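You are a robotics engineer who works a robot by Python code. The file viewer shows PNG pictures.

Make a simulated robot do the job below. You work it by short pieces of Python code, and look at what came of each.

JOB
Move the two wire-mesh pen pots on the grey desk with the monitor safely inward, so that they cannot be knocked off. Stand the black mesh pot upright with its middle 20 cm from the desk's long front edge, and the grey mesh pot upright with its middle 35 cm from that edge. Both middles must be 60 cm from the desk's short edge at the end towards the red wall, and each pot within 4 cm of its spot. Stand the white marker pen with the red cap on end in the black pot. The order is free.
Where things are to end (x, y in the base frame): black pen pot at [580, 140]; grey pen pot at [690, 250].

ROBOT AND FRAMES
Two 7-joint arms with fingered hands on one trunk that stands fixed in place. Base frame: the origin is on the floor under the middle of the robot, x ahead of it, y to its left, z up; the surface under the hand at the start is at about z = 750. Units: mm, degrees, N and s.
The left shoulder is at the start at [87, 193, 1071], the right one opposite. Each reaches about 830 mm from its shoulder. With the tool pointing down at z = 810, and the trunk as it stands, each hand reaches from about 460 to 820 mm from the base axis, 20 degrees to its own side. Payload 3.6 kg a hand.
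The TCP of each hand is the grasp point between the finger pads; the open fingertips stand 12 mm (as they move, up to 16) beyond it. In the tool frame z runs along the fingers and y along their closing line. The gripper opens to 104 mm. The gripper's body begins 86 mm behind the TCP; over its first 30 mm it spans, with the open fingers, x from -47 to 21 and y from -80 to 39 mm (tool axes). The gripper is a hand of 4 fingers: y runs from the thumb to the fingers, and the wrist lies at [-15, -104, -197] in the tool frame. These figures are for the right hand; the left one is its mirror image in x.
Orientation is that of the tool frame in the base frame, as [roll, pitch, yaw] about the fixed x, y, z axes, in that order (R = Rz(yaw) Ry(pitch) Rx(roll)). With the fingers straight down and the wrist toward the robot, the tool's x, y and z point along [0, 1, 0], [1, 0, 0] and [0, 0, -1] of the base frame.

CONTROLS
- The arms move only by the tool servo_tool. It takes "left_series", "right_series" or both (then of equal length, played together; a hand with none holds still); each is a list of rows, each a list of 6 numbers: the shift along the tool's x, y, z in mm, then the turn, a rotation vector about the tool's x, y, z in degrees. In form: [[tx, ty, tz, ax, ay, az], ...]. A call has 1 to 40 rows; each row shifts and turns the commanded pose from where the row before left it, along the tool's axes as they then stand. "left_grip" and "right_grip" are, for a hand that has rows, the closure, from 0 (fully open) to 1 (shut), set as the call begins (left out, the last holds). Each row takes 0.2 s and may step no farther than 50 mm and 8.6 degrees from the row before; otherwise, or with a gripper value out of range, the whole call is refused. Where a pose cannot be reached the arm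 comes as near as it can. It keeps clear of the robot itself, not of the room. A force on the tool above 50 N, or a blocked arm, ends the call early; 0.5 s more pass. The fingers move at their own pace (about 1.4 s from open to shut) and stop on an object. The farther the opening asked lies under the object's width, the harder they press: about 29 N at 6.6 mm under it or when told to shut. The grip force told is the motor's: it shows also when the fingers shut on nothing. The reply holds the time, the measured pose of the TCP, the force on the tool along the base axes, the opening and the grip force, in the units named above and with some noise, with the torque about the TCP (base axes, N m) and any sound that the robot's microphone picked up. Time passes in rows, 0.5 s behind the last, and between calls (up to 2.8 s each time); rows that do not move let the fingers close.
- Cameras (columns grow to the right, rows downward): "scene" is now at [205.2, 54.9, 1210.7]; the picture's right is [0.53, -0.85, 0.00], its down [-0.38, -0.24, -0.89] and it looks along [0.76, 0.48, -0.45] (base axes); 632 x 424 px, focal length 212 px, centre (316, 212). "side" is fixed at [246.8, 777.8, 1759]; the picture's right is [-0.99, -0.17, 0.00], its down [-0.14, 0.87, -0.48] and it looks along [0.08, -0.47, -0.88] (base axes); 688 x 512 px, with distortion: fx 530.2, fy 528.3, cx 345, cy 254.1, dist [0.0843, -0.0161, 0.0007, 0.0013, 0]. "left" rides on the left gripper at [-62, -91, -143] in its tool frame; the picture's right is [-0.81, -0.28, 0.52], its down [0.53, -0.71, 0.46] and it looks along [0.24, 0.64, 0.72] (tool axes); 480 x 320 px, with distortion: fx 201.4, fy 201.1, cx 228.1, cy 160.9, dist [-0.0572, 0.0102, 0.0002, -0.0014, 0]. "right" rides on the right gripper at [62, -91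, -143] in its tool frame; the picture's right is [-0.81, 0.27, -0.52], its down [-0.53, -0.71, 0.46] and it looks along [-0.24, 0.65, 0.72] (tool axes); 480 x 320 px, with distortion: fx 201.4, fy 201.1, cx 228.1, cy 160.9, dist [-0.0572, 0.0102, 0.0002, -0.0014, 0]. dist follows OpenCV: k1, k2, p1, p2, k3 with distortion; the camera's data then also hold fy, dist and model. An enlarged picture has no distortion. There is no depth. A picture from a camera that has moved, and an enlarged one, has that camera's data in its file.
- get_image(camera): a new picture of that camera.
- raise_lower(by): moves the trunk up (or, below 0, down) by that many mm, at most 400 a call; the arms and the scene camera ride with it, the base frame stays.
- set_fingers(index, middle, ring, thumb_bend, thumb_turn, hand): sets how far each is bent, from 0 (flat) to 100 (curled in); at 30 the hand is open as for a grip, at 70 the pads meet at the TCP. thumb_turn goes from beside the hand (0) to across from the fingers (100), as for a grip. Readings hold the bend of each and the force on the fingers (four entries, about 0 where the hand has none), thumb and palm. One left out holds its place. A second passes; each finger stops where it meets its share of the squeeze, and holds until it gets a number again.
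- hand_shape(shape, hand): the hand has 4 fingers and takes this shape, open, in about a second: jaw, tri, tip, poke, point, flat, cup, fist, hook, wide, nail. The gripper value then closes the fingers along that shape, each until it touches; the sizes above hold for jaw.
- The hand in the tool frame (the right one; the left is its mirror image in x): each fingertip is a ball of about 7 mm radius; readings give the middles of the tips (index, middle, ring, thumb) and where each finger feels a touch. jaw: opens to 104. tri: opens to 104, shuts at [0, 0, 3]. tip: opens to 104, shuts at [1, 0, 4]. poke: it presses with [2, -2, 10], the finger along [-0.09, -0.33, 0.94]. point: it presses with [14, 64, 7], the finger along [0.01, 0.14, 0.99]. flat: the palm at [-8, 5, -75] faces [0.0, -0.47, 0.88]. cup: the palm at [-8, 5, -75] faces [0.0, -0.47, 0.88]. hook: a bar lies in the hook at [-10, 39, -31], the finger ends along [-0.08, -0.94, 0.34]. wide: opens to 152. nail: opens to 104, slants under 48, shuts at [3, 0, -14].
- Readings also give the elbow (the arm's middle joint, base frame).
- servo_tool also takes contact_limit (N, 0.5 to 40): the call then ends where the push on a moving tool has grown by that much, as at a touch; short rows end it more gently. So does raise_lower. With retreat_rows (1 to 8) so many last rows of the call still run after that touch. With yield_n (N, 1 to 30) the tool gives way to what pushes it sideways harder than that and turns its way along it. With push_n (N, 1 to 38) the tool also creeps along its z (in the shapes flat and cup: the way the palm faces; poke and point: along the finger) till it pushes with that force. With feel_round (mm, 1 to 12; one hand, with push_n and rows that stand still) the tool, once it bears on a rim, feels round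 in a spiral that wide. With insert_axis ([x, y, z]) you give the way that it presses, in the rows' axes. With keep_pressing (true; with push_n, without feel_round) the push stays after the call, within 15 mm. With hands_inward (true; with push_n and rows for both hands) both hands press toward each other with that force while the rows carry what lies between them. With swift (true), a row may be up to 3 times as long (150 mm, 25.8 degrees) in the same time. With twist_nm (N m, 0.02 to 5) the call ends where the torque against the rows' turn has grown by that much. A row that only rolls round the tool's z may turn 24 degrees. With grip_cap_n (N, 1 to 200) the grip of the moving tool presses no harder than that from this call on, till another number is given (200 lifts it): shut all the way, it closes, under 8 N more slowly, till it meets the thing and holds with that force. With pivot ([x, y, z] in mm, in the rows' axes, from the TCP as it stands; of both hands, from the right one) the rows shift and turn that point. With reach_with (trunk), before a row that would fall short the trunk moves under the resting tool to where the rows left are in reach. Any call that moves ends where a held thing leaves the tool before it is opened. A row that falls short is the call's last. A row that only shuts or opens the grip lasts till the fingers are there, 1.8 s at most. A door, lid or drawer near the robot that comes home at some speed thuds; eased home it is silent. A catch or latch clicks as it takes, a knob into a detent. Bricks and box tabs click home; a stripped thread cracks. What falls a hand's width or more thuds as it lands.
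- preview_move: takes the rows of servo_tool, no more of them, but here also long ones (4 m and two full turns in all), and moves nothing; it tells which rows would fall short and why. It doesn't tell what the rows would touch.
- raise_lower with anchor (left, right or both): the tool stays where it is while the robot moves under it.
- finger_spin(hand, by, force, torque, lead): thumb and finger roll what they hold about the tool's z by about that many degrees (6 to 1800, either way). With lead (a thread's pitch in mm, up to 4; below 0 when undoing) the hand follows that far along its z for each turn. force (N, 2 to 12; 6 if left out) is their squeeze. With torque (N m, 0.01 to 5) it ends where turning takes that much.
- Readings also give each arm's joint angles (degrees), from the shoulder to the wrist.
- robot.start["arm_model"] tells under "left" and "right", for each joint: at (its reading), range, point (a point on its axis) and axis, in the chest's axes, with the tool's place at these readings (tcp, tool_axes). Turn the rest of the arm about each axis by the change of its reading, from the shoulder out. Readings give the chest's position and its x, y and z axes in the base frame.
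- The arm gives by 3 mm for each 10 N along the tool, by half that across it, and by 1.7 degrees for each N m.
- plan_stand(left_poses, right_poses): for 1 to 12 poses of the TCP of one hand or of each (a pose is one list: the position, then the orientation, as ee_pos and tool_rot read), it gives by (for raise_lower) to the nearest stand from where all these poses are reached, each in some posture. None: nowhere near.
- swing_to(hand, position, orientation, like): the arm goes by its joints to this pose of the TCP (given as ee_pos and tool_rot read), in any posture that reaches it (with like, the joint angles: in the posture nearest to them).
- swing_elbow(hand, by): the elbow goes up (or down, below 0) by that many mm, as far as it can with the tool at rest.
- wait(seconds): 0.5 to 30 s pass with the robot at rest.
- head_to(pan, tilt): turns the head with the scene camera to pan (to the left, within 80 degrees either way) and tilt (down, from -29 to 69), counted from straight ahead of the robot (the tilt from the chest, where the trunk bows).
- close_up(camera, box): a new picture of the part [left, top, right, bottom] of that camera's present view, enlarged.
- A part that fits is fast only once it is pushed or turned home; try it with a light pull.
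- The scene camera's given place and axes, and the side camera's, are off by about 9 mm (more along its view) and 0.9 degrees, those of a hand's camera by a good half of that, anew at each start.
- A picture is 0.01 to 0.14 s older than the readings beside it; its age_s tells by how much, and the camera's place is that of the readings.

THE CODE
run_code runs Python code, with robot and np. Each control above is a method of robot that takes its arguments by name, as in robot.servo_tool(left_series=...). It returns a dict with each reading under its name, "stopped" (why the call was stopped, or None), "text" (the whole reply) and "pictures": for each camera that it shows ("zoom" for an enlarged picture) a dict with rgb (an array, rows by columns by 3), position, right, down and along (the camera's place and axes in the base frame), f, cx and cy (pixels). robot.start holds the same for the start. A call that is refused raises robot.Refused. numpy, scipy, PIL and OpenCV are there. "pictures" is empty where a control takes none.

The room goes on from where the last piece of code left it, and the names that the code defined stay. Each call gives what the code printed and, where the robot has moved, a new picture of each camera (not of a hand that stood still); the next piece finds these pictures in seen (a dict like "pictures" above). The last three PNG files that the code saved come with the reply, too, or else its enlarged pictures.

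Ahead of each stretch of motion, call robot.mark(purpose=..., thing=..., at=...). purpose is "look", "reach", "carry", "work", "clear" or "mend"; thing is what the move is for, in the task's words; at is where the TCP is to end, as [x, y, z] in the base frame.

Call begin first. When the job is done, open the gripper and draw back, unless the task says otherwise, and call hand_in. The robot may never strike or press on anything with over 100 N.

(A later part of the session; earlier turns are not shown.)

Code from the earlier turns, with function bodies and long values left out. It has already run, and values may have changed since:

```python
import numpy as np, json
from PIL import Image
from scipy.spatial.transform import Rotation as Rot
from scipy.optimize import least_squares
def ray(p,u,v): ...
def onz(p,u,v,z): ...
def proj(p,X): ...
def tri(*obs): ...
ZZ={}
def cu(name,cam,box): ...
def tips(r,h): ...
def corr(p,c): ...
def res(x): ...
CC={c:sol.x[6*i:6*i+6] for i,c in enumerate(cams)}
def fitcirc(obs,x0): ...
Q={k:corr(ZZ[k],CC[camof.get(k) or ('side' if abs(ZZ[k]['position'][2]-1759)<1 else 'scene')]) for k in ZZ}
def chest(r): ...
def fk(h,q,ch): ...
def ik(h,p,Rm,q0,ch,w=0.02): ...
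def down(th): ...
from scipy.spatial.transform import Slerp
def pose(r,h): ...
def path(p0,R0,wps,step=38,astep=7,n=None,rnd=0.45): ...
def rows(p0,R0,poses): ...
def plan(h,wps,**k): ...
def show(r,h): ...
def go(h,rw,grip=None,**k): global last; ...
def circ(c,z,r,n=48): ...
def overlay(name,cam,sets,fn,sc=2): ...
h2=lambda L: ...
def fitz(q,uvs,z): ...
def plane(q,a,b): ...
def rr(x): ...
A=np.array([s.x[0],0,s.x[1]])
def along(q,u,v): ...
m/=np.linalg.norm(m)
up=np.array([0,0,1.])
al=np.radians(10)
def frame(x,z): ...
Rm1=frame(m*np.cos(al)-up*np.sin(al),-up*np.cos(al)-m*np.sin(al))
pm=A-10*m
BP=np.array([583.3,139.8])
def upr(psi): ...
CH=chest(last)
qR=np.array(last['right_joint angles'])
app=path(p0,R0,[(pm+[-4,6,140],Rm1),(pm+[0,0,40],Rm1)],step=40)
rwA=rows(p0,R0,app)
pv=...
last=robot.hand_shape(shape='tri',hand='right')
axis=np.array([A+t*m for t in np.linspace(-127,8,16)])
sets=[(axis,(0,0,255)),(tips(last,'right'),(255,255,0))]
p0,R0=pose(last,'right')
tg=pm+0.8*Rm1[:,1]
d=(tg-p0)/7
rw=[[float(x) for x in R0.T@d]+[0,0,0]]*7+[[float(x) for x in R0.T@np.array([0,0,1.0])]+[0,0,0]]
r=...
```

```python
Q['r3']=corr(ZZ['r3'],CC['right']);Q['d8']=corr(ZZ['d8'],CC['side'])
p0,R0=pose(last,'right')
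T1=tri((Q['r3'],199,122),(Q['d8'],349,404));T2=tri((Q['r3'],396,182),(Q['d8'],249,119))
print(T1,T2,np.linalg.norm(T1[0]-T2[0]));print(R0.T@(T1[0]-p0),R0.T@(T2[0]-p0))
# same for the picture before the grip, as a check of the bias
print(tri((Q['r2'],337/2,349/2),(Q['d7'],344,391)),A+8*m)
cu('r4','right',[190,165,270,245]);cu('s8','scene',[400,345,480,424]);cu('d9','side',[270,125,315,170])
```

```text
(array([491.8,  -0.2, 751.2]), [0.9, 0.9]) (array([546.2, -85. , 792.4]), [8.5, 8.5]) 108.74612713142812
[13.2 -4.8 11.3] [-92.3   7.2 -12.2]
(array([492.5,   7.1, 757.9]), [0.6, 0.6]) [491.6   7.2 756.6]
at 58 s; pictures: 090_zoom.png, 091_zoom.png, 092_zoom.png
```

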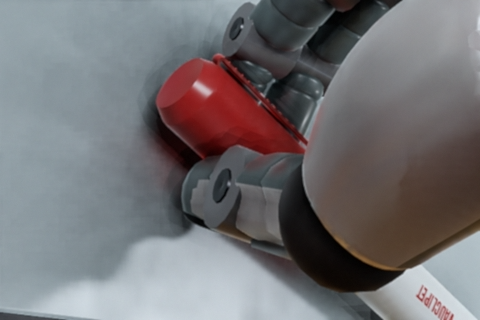

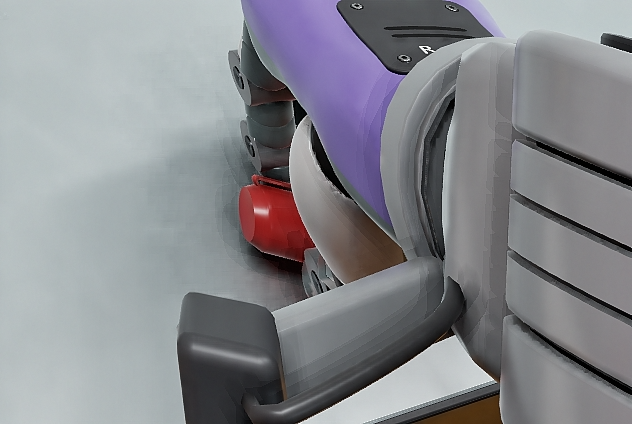

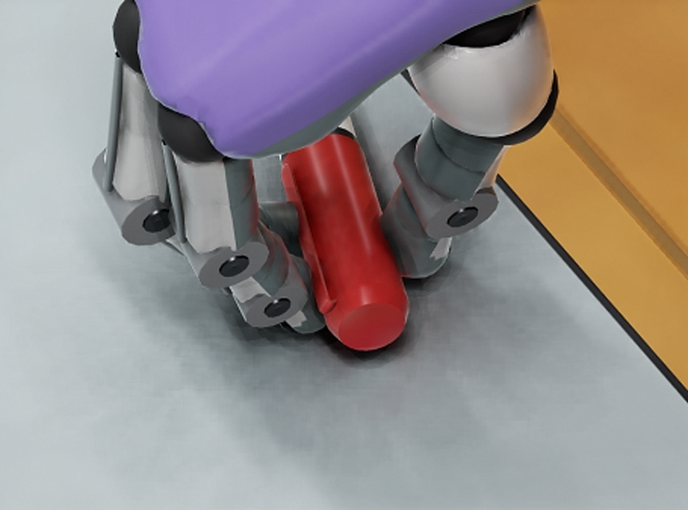

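```python
Q['r4']=corr(ZZ['r4'],CC['right']);Q['s8']=corr(ZZ['s8'],CC['scene']);Q['d9']=corr(ZZ['d9'],CC['side'])
print(tri((Q['r4'],179,84),(Q['d9'],366,326),(Q['s8'],247,213)))
def mfit(obs_tip,obs_end,x0):
    def f(x):
        r=[]
        for X,obs in((x[:3],obs_tip),(x[3:],obs_end)):
            for q,u,v in obs:
                o,d=ray(q,u,v);r+=list(np.cross(X-o,d))
        r.append(3*(np.linalg.norm(x[:3]-x[3:])-135));return r
    s=least_squares(f,x0);return s.x[:3],s.x[3:],np.abs(s.fun).max()
T1,T2,e=mfit([(Q['r4'],179,84),(Q['d9'],366,326),(Q['s8'],247,213)],[(Q['r3'],396,182),(Q['d8'],249,121)],np.r_[A+8*m,A-127*m])
print(T1,T2,e);mt1,mt2=R0.T@(T1-p0),R0.T@(T2-p0);print(mt1,mt2)
print('before',mfit([(Q['r2'],337/2,349/2),(Q['c3'],383,398),(Q['Z3'],124,266)],[(Q['r2'],668/2,572/2),(Q['c3'],288,97)],np.r_[A+8*m,A-127*m]))
```

```text
(array([493. ,   8.9, 763. ]), [0.1, 0.4, 0.3])
[487.7  13.2 770.2] [ 559.  -100.4  778.1] 10.113488116994361
[23.6 -2.8 -9.8] [-109.1   12.1    5.1]
before (array([491.2,   7.3, 758.6]), array([ 550.8, -113.8,  759.3]), np.float64(1.2150688552353444))
at 58 s; pictures: none, as the robot has not moved
```

```python
T1=np.array([493,8.9,763.])
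def onsphere(q,u,v,C,L):
    o,d=ray(q,u,v);b=d@(o-C);D=b*b-((o-C)@(o-C)-L*L)
    return [o+d*(-b+sg*np.sqrt(max(D,0))) for sg in(-1,1)],D
print(onsphere(Q['r3'],396,182,T1,135),onsphere(Q['d8'],249,121,T1,135))
cu('r5','right',[250,205,340,275]);cu('d10','side',[262,95,302,125]);cu('l5','left',[410,0,480,70])
axis=np.array([A+t*m for t in np.linspace(-127,8,16)])
overlay('r5','right',[(axis,(0,0,255))],'o1.png',1);overlay('d10','side',[(axis,(0,0,255))],'o2.png',1);overlay('l5','left',[(axis,(0,0,255))],'o3.png',1)
```

```text
([array([415.6,   5. , 873.5]), array([576. , -97.5, 767.1])], np.float64(11888.550025051678)) ([array([515.5,  -2.1, 895.7]), array([ 552.9, -111.5,  774.6])], np.float64(7011.61480545043))
at 60 s; pictures: o1.png, o2.png, o3.png
```

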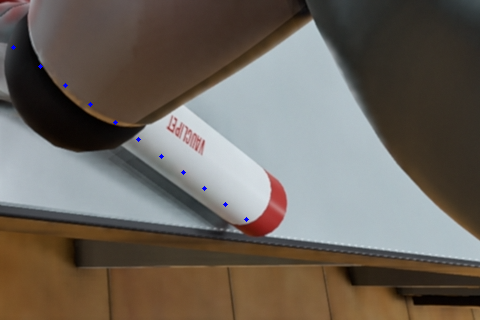

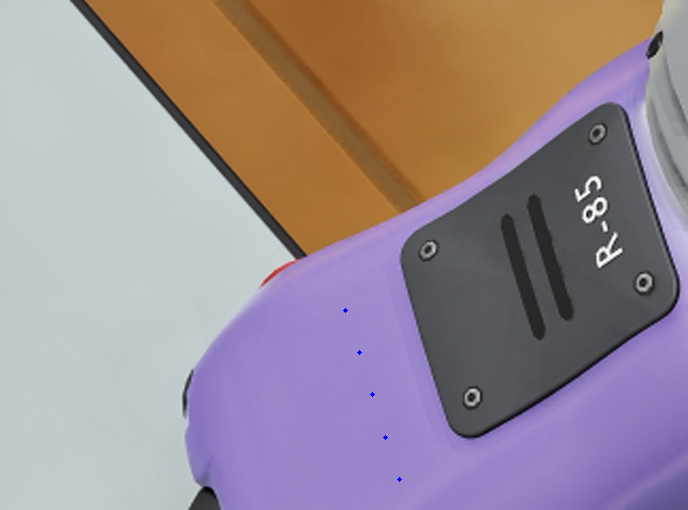

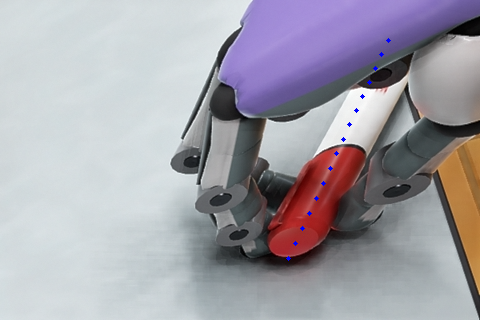

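```python
print(onsphere(Q['r5'],264,204,T1,135))
print(tri((Q['r4'],179,84),(Q['d9'],366,326),(Q['s8'],247,213),(Q['l5'],294,241)))
T2=onsphere(Q['r5'],264,204,T1,135)[0][1]
mt1,mt2=R0.T@(T1-p0),R0.T@(T2-p0);print(mt1,mt2)
g=robot.get_image(camera='right');print(g['text'])
cu('r6','right',[150,140,310,290]);overlay('r6','right',[(np.linspace(T1,T2,16),(0,0,255))],'o1.png',2)
```

```text
([array([412.8,   0.7, 871.3]), array([ 552.6, -112.2,  762.7])], np.float64(11022.526202266545))
(array([491.7,   9.2, 765.1]), [0.3, 1.5, 0.2, 1.5])
[18.8  0.2 -1.6] [-114.2    1.2   21.7]
taken
at 63 s; pictures: o1.png
```

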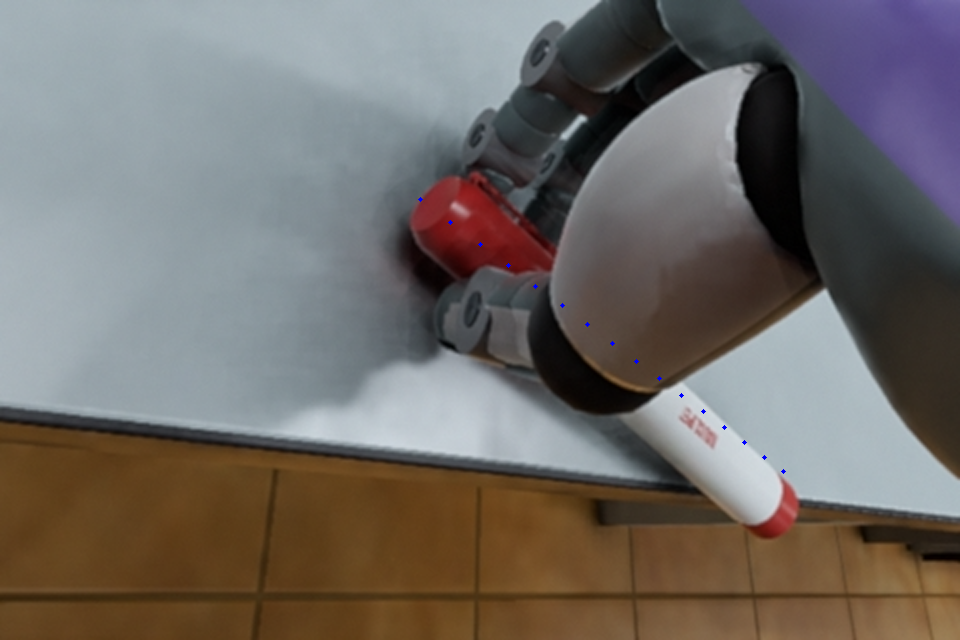

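```python
last=robot.wait(seconds=0.5);show(last,'right');print(last['right_bend']);print(last['text'])
cu('r7','right',[150,140,310,290]);cu('l7','left',[410,0,480,70]);cu('d11','side',[255,90,335,170])
```

```text
ee_pos [501.1, -8.2, 764.9]
tool_rot [-179.9, 9.9, 115.8]
ft_force [-0.9, -0.1, 0.8]
moment [-0.05, -0.02, -0.03]
width 9.8
grasp_force 28.8
finger forces [16.6, 12.4, 0.0, 0.0, 28.4, 0.0]
fingertips [[8.8, 8.5, 3.2], [-11.8, 11.6, 2.3], [-24.2, -3.7, -66.4], [-1.5, -14.0, 2.5]]
joint angles [115.9, 29.0, -101.4, 116.9, -142.6, 74.0, -110.0]
elbow [369.5, -319.7, 1017.2]
stopped None chest [70.9, -0.4, 1078.9] t 65.3
[69.0, 68.0, 100.0, 64.0, 100.0]
time: 65.3
left_ee_pos: [389.3, 440.6, 991.0]
left_tool_rot: [-180.0, -0.2, 82.1]
left_ft_force: [-0.7, 0.2, -0.9]
left_mean force: [0.13, -0.17, 0.05]
left_moment: [0.02, -0.05, -0.01]
left_width: 95.9
left_grasp_force: 0.1
left_shape: jaw
left_bend: [31.0, 30.0, 30.0, 35.0, 97.0]
left_finger forces: [0.0, 0.0, 0.0, 0.1, 0.0, 0.0]
left_fingertips: [[-6.0, 56.3, 2.8], [11.7, 59.7, 4.6], [28.0, 60.2, -0.1], [0.1, -59.9, 1.2]]
left_joint angles: [7.6, 72.6, 65.3, 117.5, 88.0, -93.2, 5.3]
left_elbow: [66.3, 497.0, 998.6]
right_ee_pos: [501.1, -8.2, 764.9]
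right_tool_rot: [-179.9, 9.9, 115.8]
right_ft_force: [-0.9, -0.1, 0.8]
right_mean force: [0.28, -0.22, 0.26]
right_moment: [-0.05, -0.02, -0.03]
right_width: 9.8
right_grasp_force: 28.8
right_shape: tri
right_bend: [69.0, 68.0, 100.0, 64.0, 100.0]
right_finger forces: [16.6, 12.4, 0.0, 0.0, 28.4, 0.0]
right_fingertips: [[8.8, 8.5, 3.2], [-11.8, 11.6, 2.3], [-24.2, -3.7, -66.4], [-1.5, -14.0, 2.5]]
right_touch: [[8.5, 5.7, 2.9], [-10.5, 8.1, 2.6], -, [-2.2, -10.0, 1.8]]
right_joint angles: [115.9, 29.0, -101.4, 116.9, -142.6, 74.0, -110.0]
right_elbow: [369.5, -319.7, 1017.2]
trunk travel left (down, up): [-297.0, 239.0]
chest position: [70.9, -0.4, 1078.9]
chest axes: [[0.8251, 0.0, -0.565], [0.0, 1.0, 0.0], [0.565, 0.0, 0.8251]]
head pan, tilt: [32.2, 26.7]
at 66 s; pictures: scene, side, 099_zoom.png, 100_zoom.png, 101_zoom.png
```

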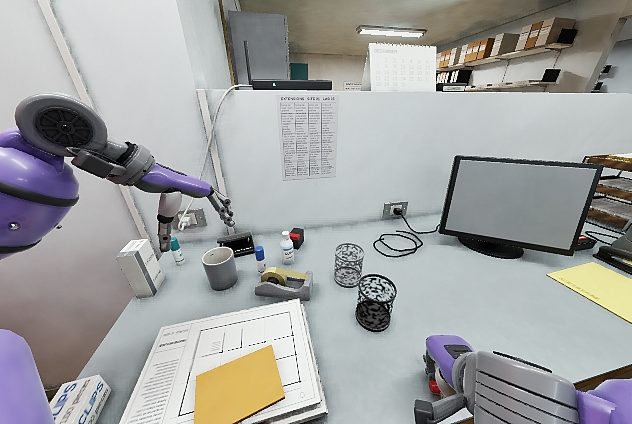

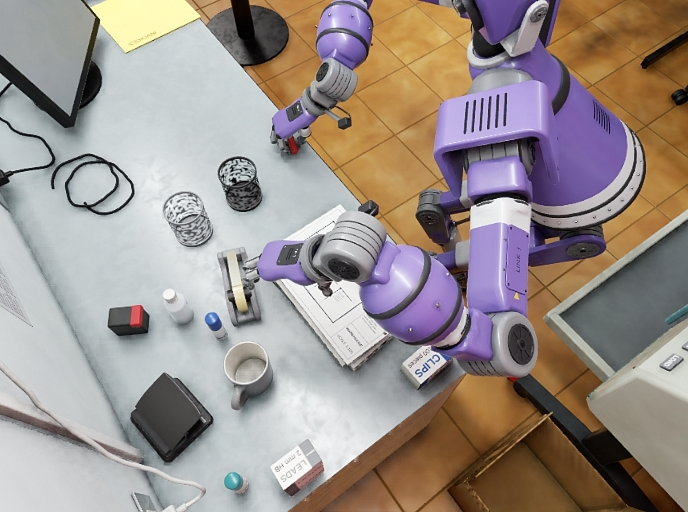

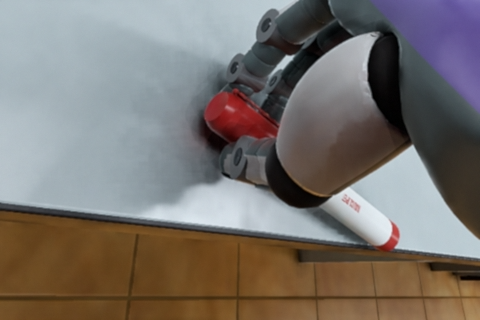

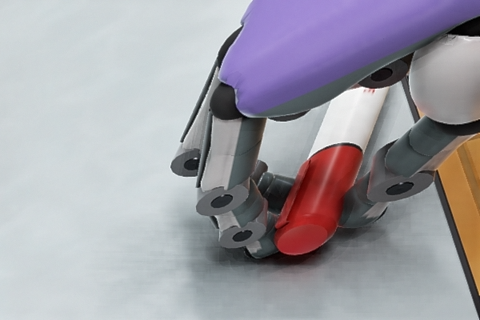

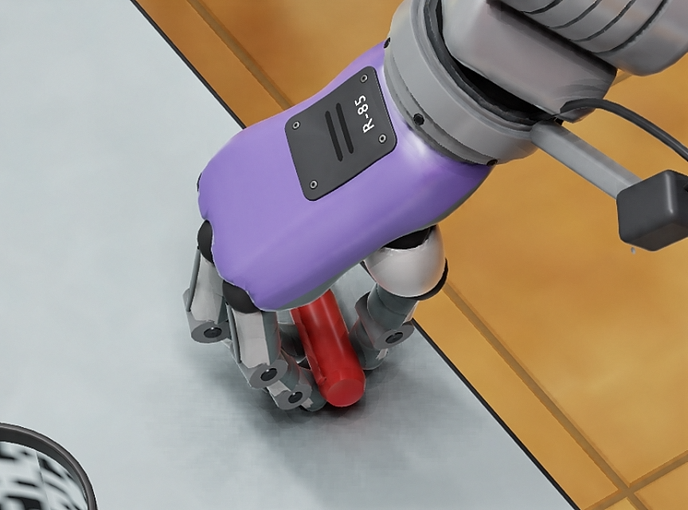

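```python
ims=[ZZ['r7']['rgb']]
for i in range(3):
    rr_=robot.wait(seconds=0.5);last=rr_;print(rr_['time'],rr_['right_fingertips'],rr_['right_finger forces'],rr_['right_touch'])
    ims.append(cu('r8','right',[150,140,310,290])['rgb'])
Image.fromarray(np.vstack([np.hstack(ims[:2]),np.hstack(ims[2:])])).save('o1.png')
```

```text
68.8 [[8.7, 8.8, 3.0], [-11.8, 11.6, 2.3], [-24.2, -3.7, -66.4], [-2.6, -15.8, 1.9]] [16.7, 11.6, 0.1, 0.0, 26.9, 0.0] [[7.4, 6.0, 2.4], [-11.2, 7.8, 1.3], None, [-2.2, -9.5, 2.2]]
69.8 [[8.7, 8.8, 3.0], [-11.8, 11.6, 2.3], [-24.2, -3.7, -66.4], [-1.6, -15.2, 1.9]] [16.9, 11.4, 0.0, 0.0, 26.6, 0.0] [[9.0, 6.9, 2.2], [-12.0, 7.1, 1.7], None, [-1.7, -10.4, 1.8]]
70.8 [[8.7, 8.8, 3.0], [-11.8, 11.6, 2.3], [-24.2, -3.7, -66.4], [-1.6, -15.2, 1.9]] [16.9, 11.4, 0.1, 0.0, 26.6, 0.0] [[8.5, 5.6, 2.8], [-11.7, 6.9, 3.0], None, [-2.3, -10.4, 2.2]]
at 71 s; pictures: scene, side, o1.png
```

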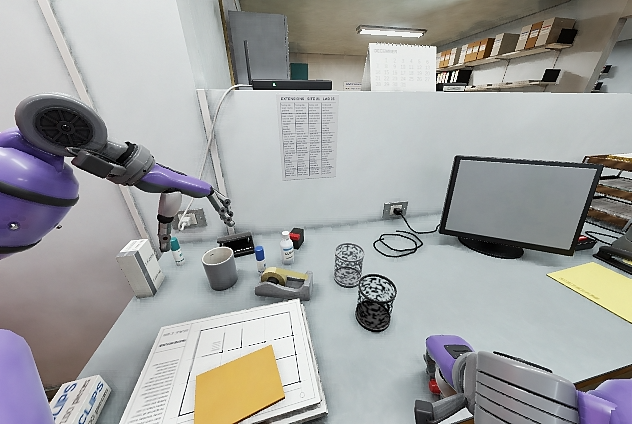

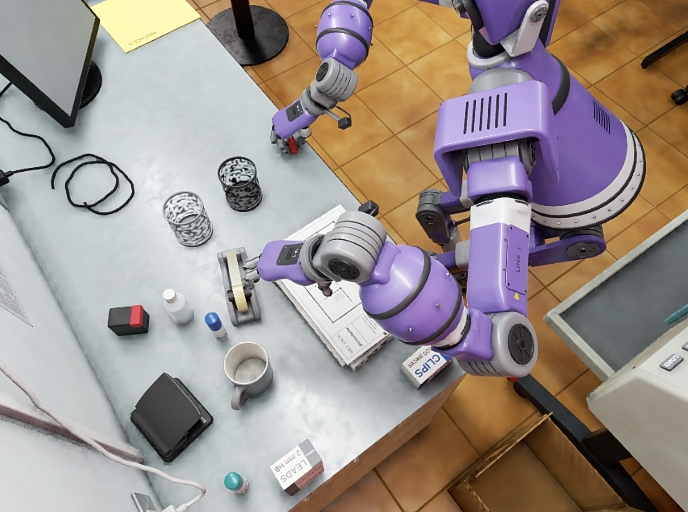

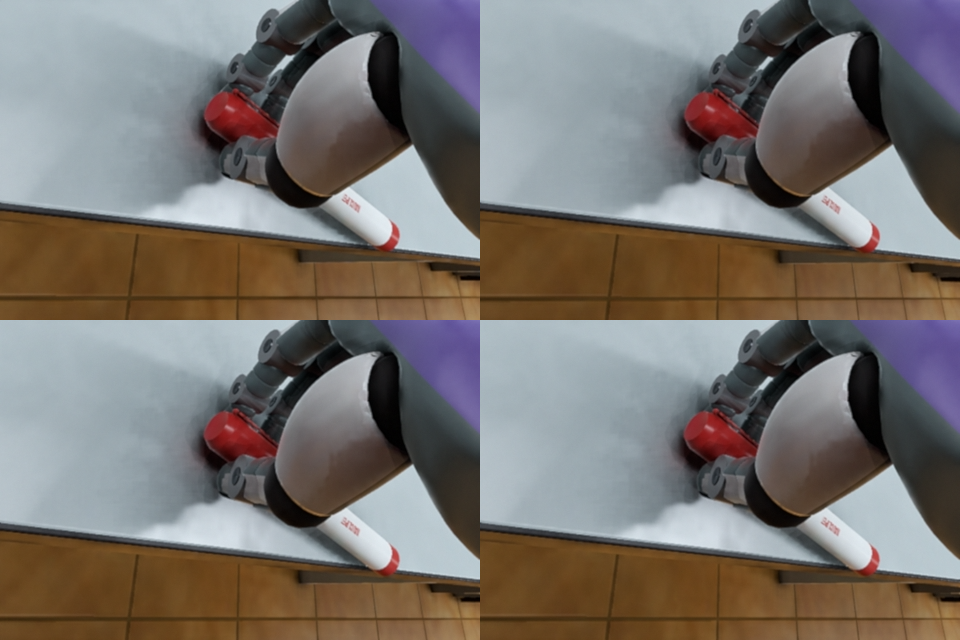

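```python
Q['r8']=corr(ZZ['r8'],CC['right']);Q['l7']=corr(ZZ['l7'],CC['left']);Q['d11']=corr(ZZ['d11'],CC['side'])
p0,R0=pose(last,'right')
T1,e=tri((Q['r8'],218,107),(Q['l7'],301,238),(Q['d11'],343,393));print(T1,e)
T2=onsphere(Q['r8'],388,236,T1,135)[0][1];print(T2)
mt1,mt2=R0.T@(T1-p0),R0.T@(T2-p0);print(mt1,mt2)
ax=(mt1-mt2)/135
def upright(psi,ax):
    Ru=upr(psi);a=Ru@ax;v=np.cross(a,up)
    return Rot.from_rotvec(v/np.linalg.norm(v)*np.arccos(a@up)).as_matrix()@Ru
Ru=upright(100,ax);print(Ru*100)
hd=np.r_[Ru[:2,2],0];hd/=np.linalg.norm(hd)
spot=np.r_[BP,0]-13*hd
pu=spot+[0,0,872]-Ru@mt2;print(pu)
pend=spot+[0,0,752]-Ru@mt2
sl=Slerp([0,1],Rot.from_matrix([R0,Ru]))
poses=path(p0,R0,[(p0+[8,5,22],R0),(np.r_[548,18,815],sl(0.05).as_matrix()),(np.r_[575,55,935],sl(0.55).as_matrix()),(pu+[0,-25,8],sl(0.95).as_matrix()),(pu,Ru)],step=30,astep=6.5)
for p,Rm in poses:
    E=p+Rm@mt2;print(p,E,round(np.linalg.norm(E[:2]-BP)))
rw=rows(p0,R0,poses)
pv=robot.preview_move(right_series=rw+rows(*poses[-1],[(pend,Ru)]));print(len(rw),pv['text'])
```

```text
[492.1   4.5 765. ] [1.0, 1.2, 0.5]
[ 555.3 -114.6  758.9]
[15.1 -2.7 -2.8] [-116.6    2.4   26.6]
[[ -0.1  98.4 -17.7]
 [ 22.1  17.3  96. ]
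 [ 97.5  -3.8 -21.8]]
[587.9 126.8 991.6]
[503.4  -6.7 770.9] [ 557.5 -113.2  764.9] 254
[510.3  -2.6 785.9] [ 564.4 -109.1  779.9] 250
[530.1   8.3 802.1] [583.4 -98.2 791.2] 238
[546.1  17.9 817.6] [598.3 -88.4 800.8] 229
[552.3  23.8 834. ] [601.8 -81.  804.8] 222
[556.   28.9 850.5] [602.6 -73.2 809.4] 214
[559.7  34.  867. ] [603.  -64.2 814.4] 205
[563.4  39.1 883.6] [603.  -54.1 819.9] 195
[567.1  44.3 900. ] [602.8 -42.7 826. ] 184
[570.5  50.  915.5] [602.1 -29.7 832.1] 171
[573.7  56.2 929.9] [600.9 -15.3 838. ] 156
[576.5  63.  943.3] [599.3   0.7 843.9] 140
[579.1  70.4 955.7] [597.4  17.9 849.8] 123
[581.4  78.3 967.1] [595.1  36.4 856. ] 104
[583.6  86.4 978.3] [592.8  55.6 863.1] 85
[585.8  94.4 989.4] [590.6  75.2 871.4] 65
[587.7 105.3 997.5] [588.3  97.6 878.2] 42
[587.9 120.6 993.6] [586.4 118.6 874. ] 21
[587.9 126.8 991.6] [585.7 127.  872. ] 13
19 every row is in reach
right fingertips at the last pose, as now bent (base frame): [[595.0, 133.0, 879.0], [597.0, 129.0, 859.0], [595.0, 57.0, 861.0], [572.0, 125.0, 870.0]]
at 73 s; pictures: scene, side
```

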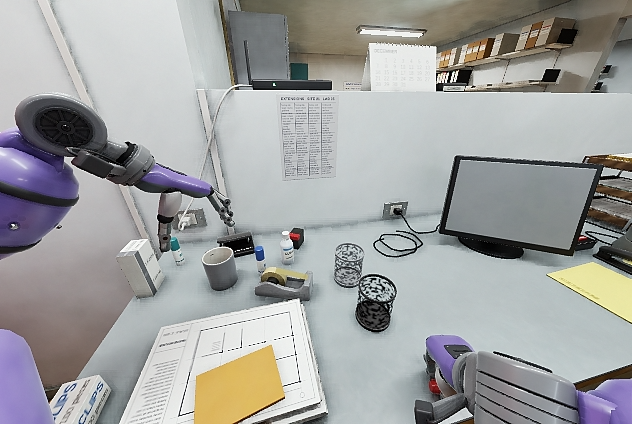

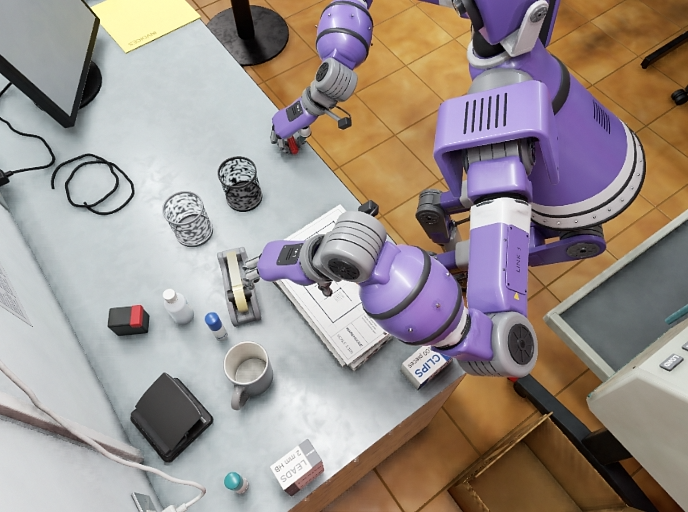

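```python
robot.mark(purpose='carry',thing='white marker pen with the red cap',at=[float(x) for x in pend])
r=go('right',rw);show(r,'right');print(r['right_touch'])
cu('s9','scene',[315,195,465,345]);cu('d12','side',[185,105,305,225]);cu('l9','left',[300,0,420,110])
p0,R0=pose(last,'right')
sets=[(np.linspace(p0+R0@mt1,p0+R0@mt2,12),(0,0,255)),(circ(BP,843,41.5),(255,0,0))]
overlay('s9','scene',sets,'o1.png',2);overlay('d12','side',sets,'o2.png',2);overlay('l9','left',sets,'o3.png',2)
```

```text
ee_pos [579.0, 71.6, 958.9]
tool_rot [178.2, -50.6, 105.3]
ft_force [1.0, -0.1, -0.1]
moment [0.0, 0.02, -0.01]
width 4.8
grasp_force 25.9
finger forces [0.0, 0.1, 0.0, 0.0, 0.1, 0.1]
fingertips [[2.3, 4.4, 3.1], [-10.5, 1.8, -0.2], [-24.2, -3.7, -66.4], [-1.7, -1.8, -1.4]]
joint angles [111.3, 34.4, -71.9, 98.8, -102.5, 41.7, -113.6]
elbow [352.6, -344.3, 1015.5]
stopped stopped in row 15 (right hand): the held thing left the tool; the commanded pose is now the measured one chest [70.9, -0.4, 1078.9] t 77.4
Traceback (most recent call last):
  File "code35", line 3, in <module>
    r=go('right',rw);show(r,'right');print(r['right_touch'])
                                           ~^^^^^^^^^^^^^^^
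KeyError: 'right_touch'
at 78 s; pictures: scene, right, side
```

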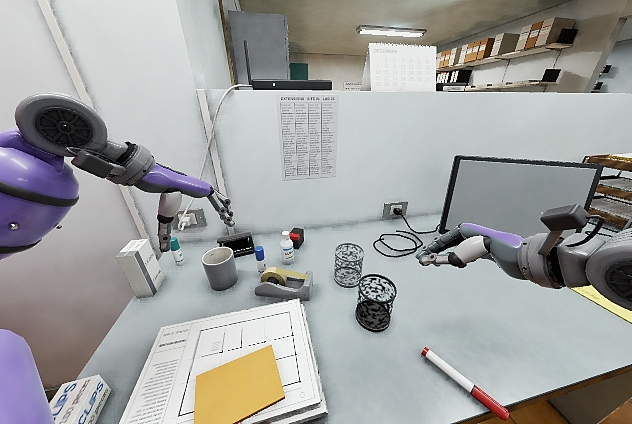

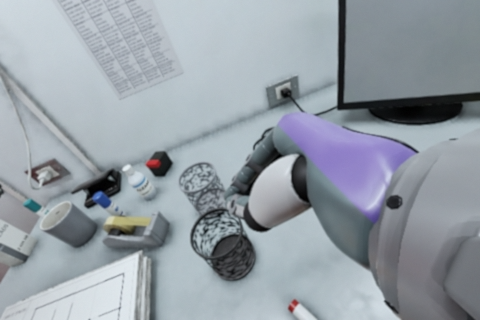

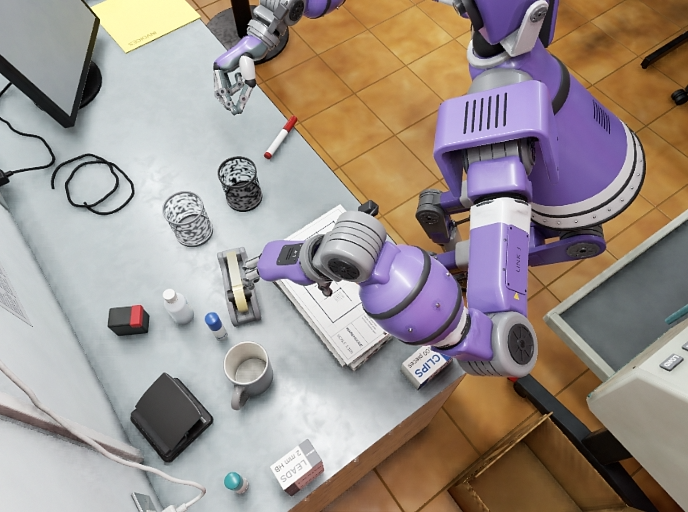

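```python
print(last['text'][-400:])
cu('e1','side',[245,100,320,175]);cu('e2','scene',[405,334,530,424]);cu('e3','left',[380,0,480,100])
for k,c in(('e1','side'),('e2','scene'),('e3','left')):Q[k]=corr(ZZ[k],CC[c])
```

```text
t_elbow: [352.6, -344.3, 1015.5]
right joints allow a turn about the tool's z of: [130.0, -30.0]
trunk travel left (down, up): [-297.0, 239.0]
chest position: [70.9, -0.4, 1078.9]
chest axes: [[0.8251, 0.0, -0.565], [0.0, 1.0, 0.0], [0.565, 0.0, 0.8251]]
head pan, tilt: [32.2, 26.7]
heard: thud
stopped in row 15 (right hand): the held thing left the tool; the commanded pose is now the measured one
at 80 s; pictures: 114_zoom.png, 115_zoom.png, 116_zoom.png
```

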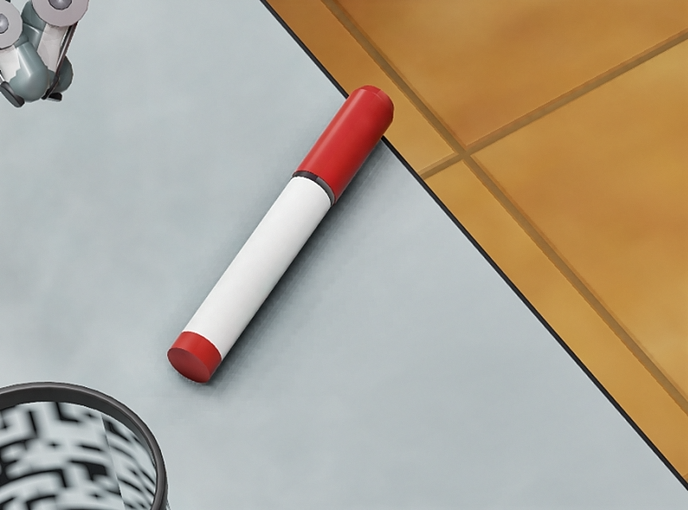

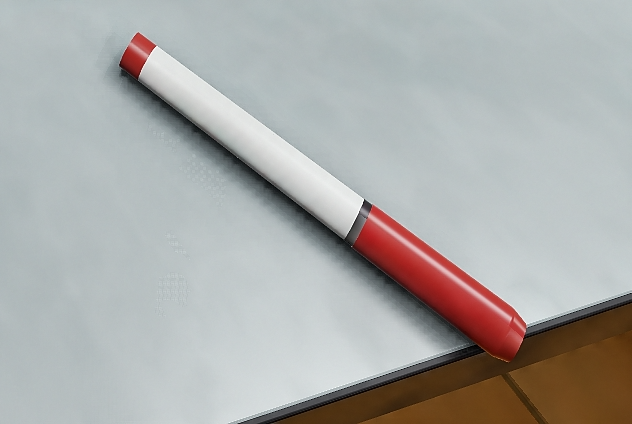

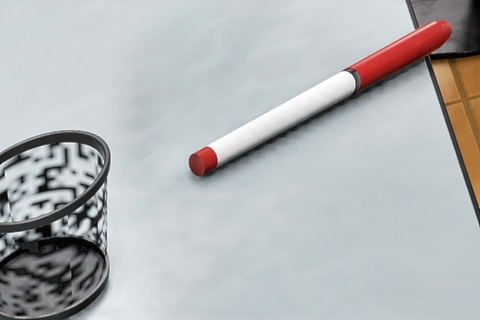

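```python
E=tri((Q['e1'],187,364),(Q['e2'],128,49),(Q['e3'],197,164));print('end',E)
Tt=tri((Q['e1'],376,97),(Q['e2'],517,342),(Q['e3'],447,30));print('tip',Tt,np.linalg.norm(E[0]-Tt[0]))
print(onz(Q['e1'],187,364,757.5),onz(Q['e1'],376,97,757.5),onz(Q['e2'],128,49,757.5),onz(Q['e2'],517,342,757.5))
old=ZZ['e1']['rgb'].astype(int);cu('e4','side',[245,100,320,175]);print(np.abs(ZZ['e4']['rgb']-old)[60:400,150:420].mean())
cu('f1','right',[195,100,335,240]);cu('f2','scene',[405,205,505,305]);
```

```text
end (array([576.3,  17.7, 756.3]), [0.4, 1.0, 1.4])
tip (array([ 535.3, -112.2,  758.6]), [1.4, 1.5, 2.8]) 136.18938705824215
[576.2  18.2 757.5] [ 537.  -113.1  757.5] [576.5  17.9 757.5] [ 537.9 -112.6  757.5]
0.93479302832244
at 83 s; pictures: 117_zoom.png, 118_zoom.png, 119_zoom.png
```

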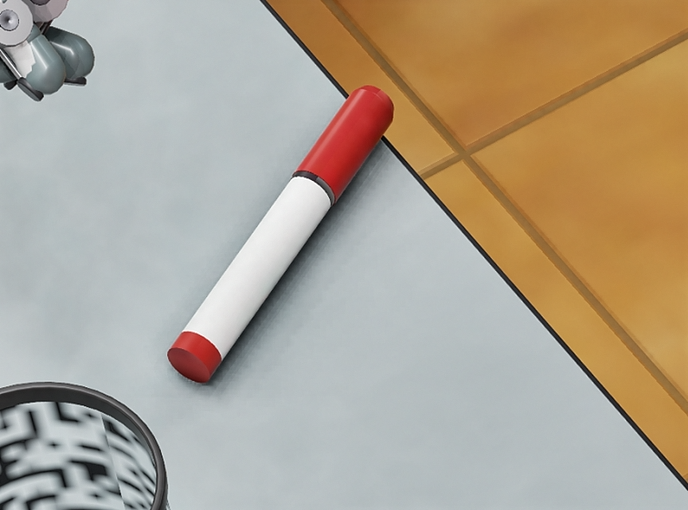

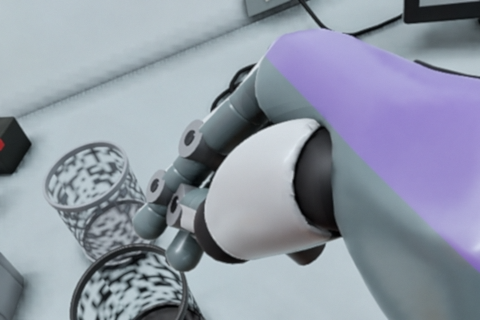

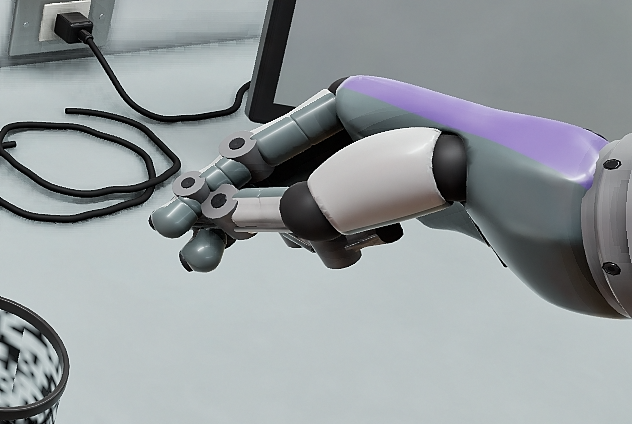

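```python
Ee=np.array([576.3,18.0,757.5]);Ct=np.array([537.3,-112.9,757.5]);m2=(Ee-Ct)/np.linalg.norm(Ee-Ct)
Rm2=frame(m2,-up);pm2=Ee-20*m2;pm2[2]=763.5;print(pm2,np.degrees(np.arctan2(m2[1],m2[0]))-90)
rw=plan('right',[(pm2+[2,10,95],Slerp([0,1],Rot.from_matrix([pose(last,'right')[1],Rm2]))(0.9).as_matrix()),(pm2+[0,0,24],Rm2)],step=36)
pv=robot.preview_move(right_series=rw+[[0,0,24,0,0,0]]);print(len(rw),pv['text'])
if 'every row is in reach' in pv['text']:
    robot.mark(purpose='mend',thing='white marker pen with the red cap',at=[float(x) for x in pm2])
    r=go('right',rw,grip=0.6);show(r,'right');print(r['right_bend']);print(tips(r,'right'))
    cu('r9','right',[150,140,310,290]);cu('l10','left',[390,0,480,80]);cu('d13','side',[235,90,320,175])
    sets=[(np.linspace(Ee,Ct,14),(0,0,255)),(tips(last,'right'),(255,255,0))]
    overlay('r9','right',sets,'o1.png');overlay('l10','left',sets,'o2.png');overlay('d13','side',sets,'o3.png',1)
```

```text
[570.6  -1.2 763.5] -16.590760068621123
12 every row is in reach
right fingertips at the last pose, as now bent (base frame): [[571.0, 4.0, 761.0], [559.0, -8.0, 767.0], [558.0, -23.0, 828.0], [584.0, -7.0, 768.0]]
ee_pos [570.6, -2.0, 787.3]
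tool_rot [-179.8, -0.2, 73.7]
ft_force [-0.8, 0.4, -0.5]
moment [-0.02, -0.04, 0.0]
width 15.5
grasp_force 0.1
finger forces [0.0, 0.1, 0.1, 0.1, 0.0, 0.0]
fingertips [[6.6, -1.5, -3.8], [-10.4, -1.0, -8.4], [-24.5, -7.0, -55.2], [-0.1, 10.6, -8.4]]
joint angles [117.3, 18.2, -96.4, 97.5, -134.5, 87.7, -80.0]
elbow [388.5, -260.1, 1025.4]
stopped None chest [70.9, -0.4, 1078.9] t 87.8
[74.0, 75.0, 95.0, 80.0, 100.0]
[[571.    4.7 791.1]
 [566.7 -11.7 795.7]
 [557.1 -23.8 842.4]
 [580.8  -5.1 795.7]]
at 89 s; pictures: scene, right, side, o1.png, o2.png, o3.png
```

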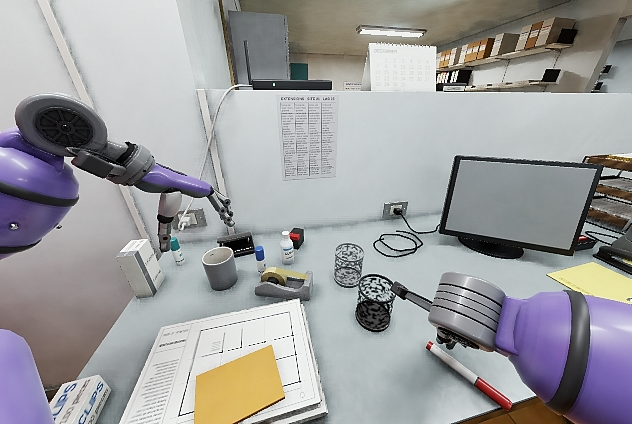

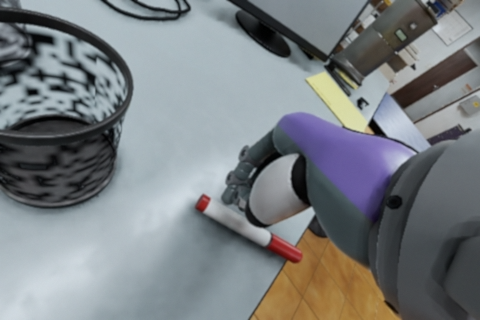

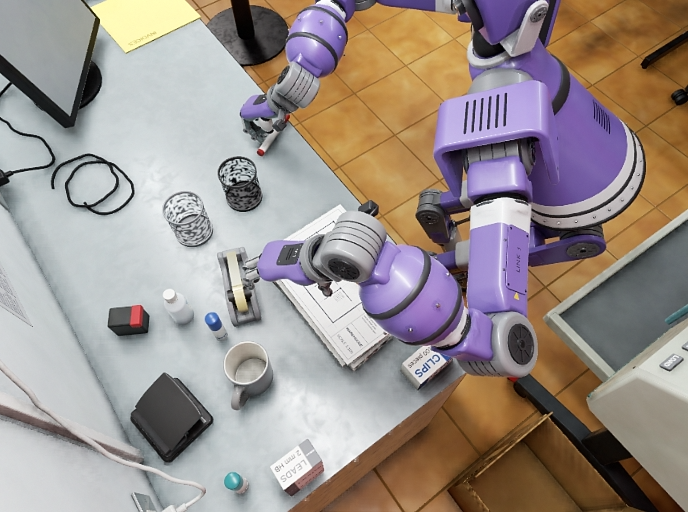

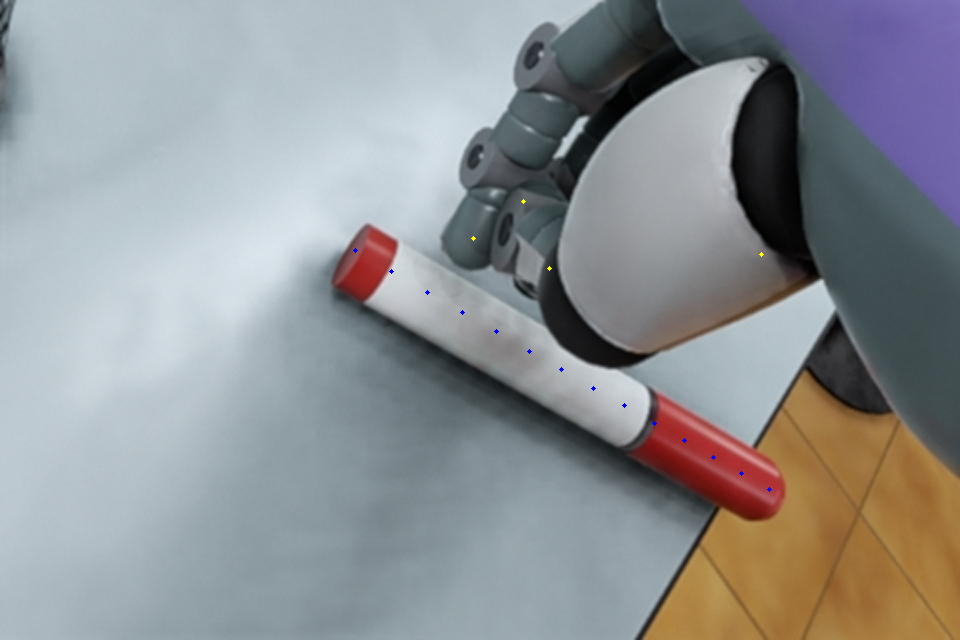

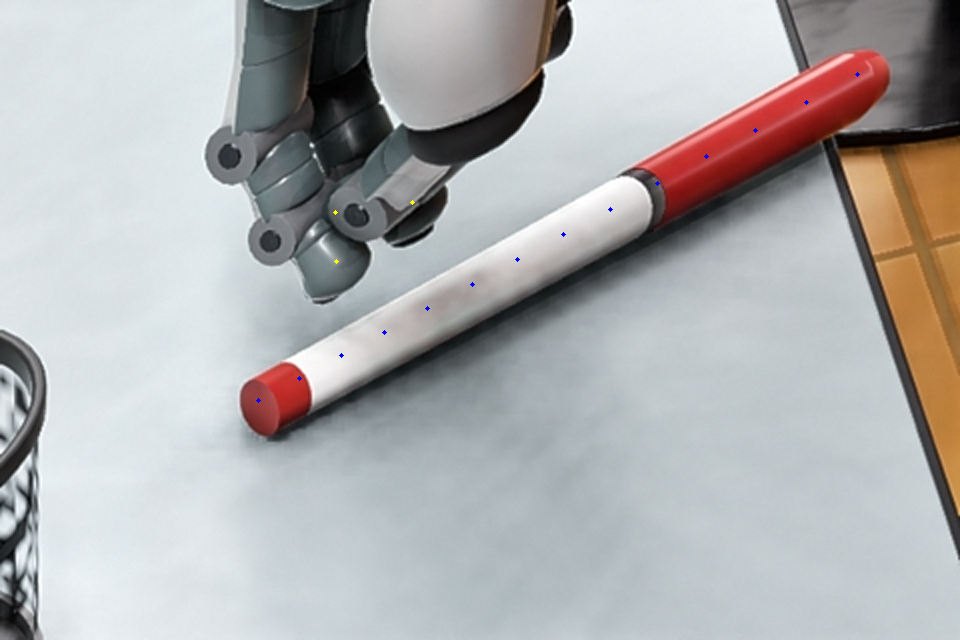

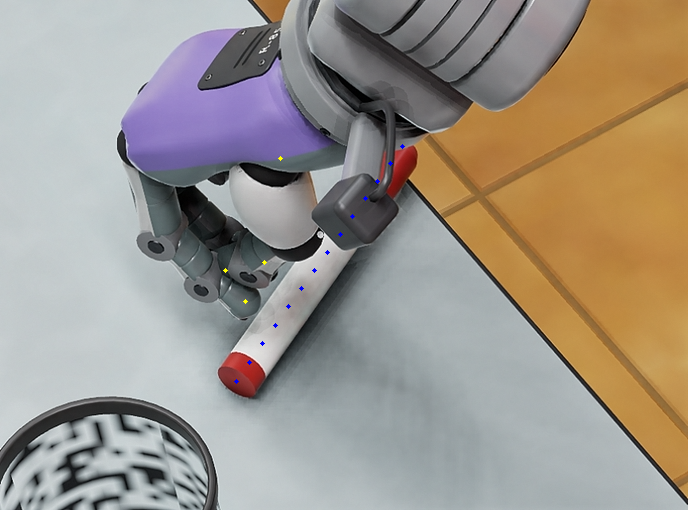

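```python
robot.mark(purpose='mend',thing='white marker pen with the red cap',at=[float(x) for x in pm2])
last=robot.hand_shape(shape='tri',hand='right');show(last,'right');print(last['right_bend'])
cu('l11','left',[390,0,480,80]);overlay('l11','left',[(np.linspace(Ee,Ct,14),(0,0,255)),(tips(last,'right'),(255,255,0))],'o2.png')
```

```text
ee_pos [570.5, -1.8, 787.5]
tool_rot [-179.8, -0.3, 73.7]
ft_force [0.5, -0.6, 0.1]
moment [-0.02, -0.02, -0.01]
width 91.8
grasp_force 0.0
finger forces [0.0, 0.0, 0.1, 0.1, 0.0, 0.0]
fingertips [[8.5, 53.2, 3.9], [-9.3, 49.6, 5.2], [-24.5, -7.0, -55.2], [-0.6, -50.3, 4.3]]
joint angles [117.3, 18.2, -96.4, 97.6, -134.5, 87.7, -80.0]
elbow [388.5, -260.1, 1025.4]
stopped None chest [70.9, -0.4, 1078.9] t 90.3
[35.0, 37.0, 95.0, 30.0, 99.0]
at 91 s; pictures: scene, right, side, o2.png
```

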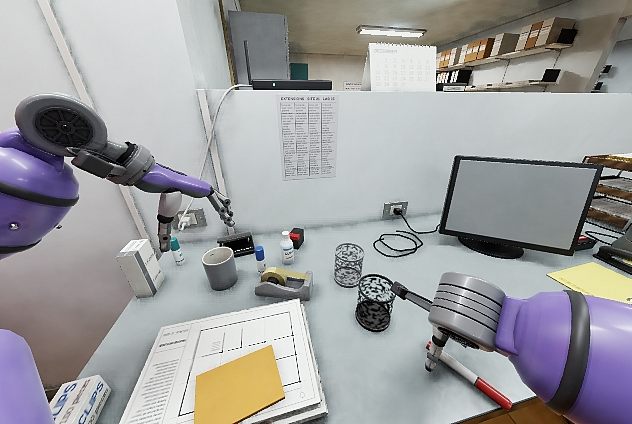

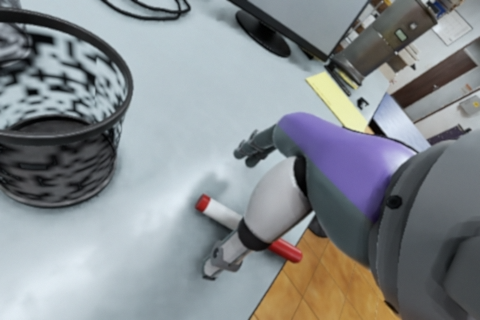

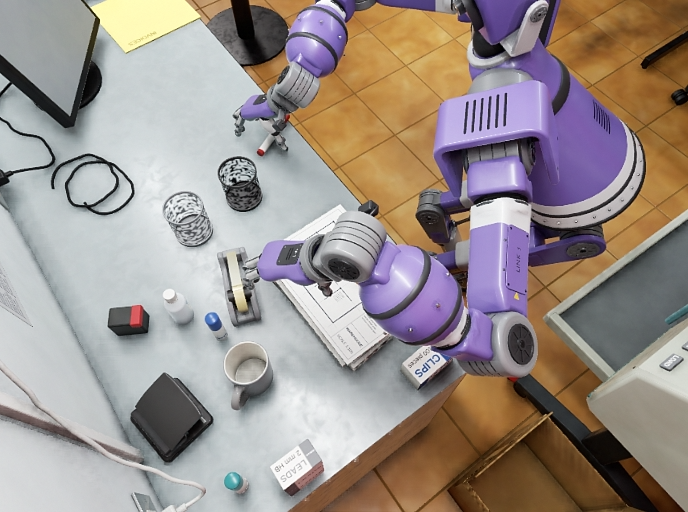

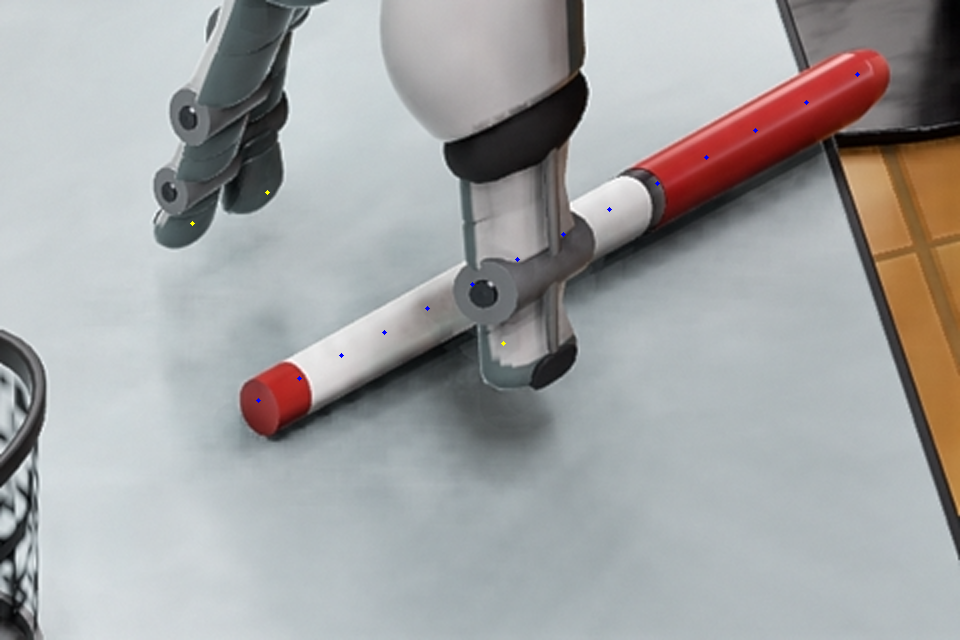

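```python
p0,R0=pose(last,'right')
tg=pm2-0.7*Rm2[:,1];tg[2]=761.0
d=(tg-p0)/8
rw=[[float(x) for x in R0.T@d]+[0,0,0]]*8+[[float(x) for x in R0.T@np.array([0,0,1.0])]+[0,0,0]]
r=go('right',rw,grip=0.62,contact_limit=2.5,retreat_rows=1);show(r,'right');print(tips(r,'right'))
if r['right_ee_pos'][2]<767.5:
    r=go('right',[[0]*6]*4,grip=1.0,grip_cap_n=7);show(r,'right');print(r.get('right_touch'))
cu('r10','right',[150,140,310,290]);cu('l12','left',[390,0,480,80])
```

```text
ee_pos [569.4, 0.6, 762.3]
tool_rot [-179.8, -0.3, 73.7]
ft_force [-0.2, -0.4, 0.6]
moment [0.03, 0.0, 0.03]
width 40.1
grasp_force 0.1
finger forces [0.2, 0.1, 0.0, 0.1, 0.4, 0.1]
fingertips [[8.8, 26.9, 4.2], [-8.6, 26.8, 3.7], [-25.8, -7.2, -56.5], [0.4, -28.2, 3.2]]
joint angles [115.0, 17.6, -98.1, 96.0, -136.9, 85.7, -78.9]
elbow [390.9, -256.9, 1011.4]
stopped stopped in row 9 (right hand): the force on the tool changed by as much as was asked; the commanded pose now lies on the row's line, as far along as the tool got chest [70.9, -0.4, 1078.9] t 95.2
[[597.7   1.5 758.1]
 [592.7 -15.2 758.5]
 [555.4 -22.5 818.7]
 [542.4   8.9 759.2]]
ee_pos [568.4, 0.1, 762.9]
tool_rot [-179.8, -0.3, 73.7]
ft_force [0.9, -0.1, 1.3]
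moment [-0.01, 0.0, -0.03]
width 11.2
grasp_force 0.0
finger forces [1.1, 0.4, 0.0, 0.0, 1.7, 0.0]
fingertips [[8.7, 12.9, 3.9], [-9.3, 13.1, 4.1], [-25.8, -7.2, -56.5], [1.0, -16.4, 4.0]]
joint angles [115.0, 17.7, -98.0, 96.3, -136.9, 85.8, -78.9]
elbow [385.0, -261.7, 1013.6]
stopped None chest [70.8, -0.4, 1078.9] t 96.6
[[9.2, 6.2, 5.0], [-8.8, 6.4, 4.6], None, [0.8, -13.0, 5.5]]
at 97 s; pictures: scene, right, side, 131_zoom.png, 132_zoom.png
```

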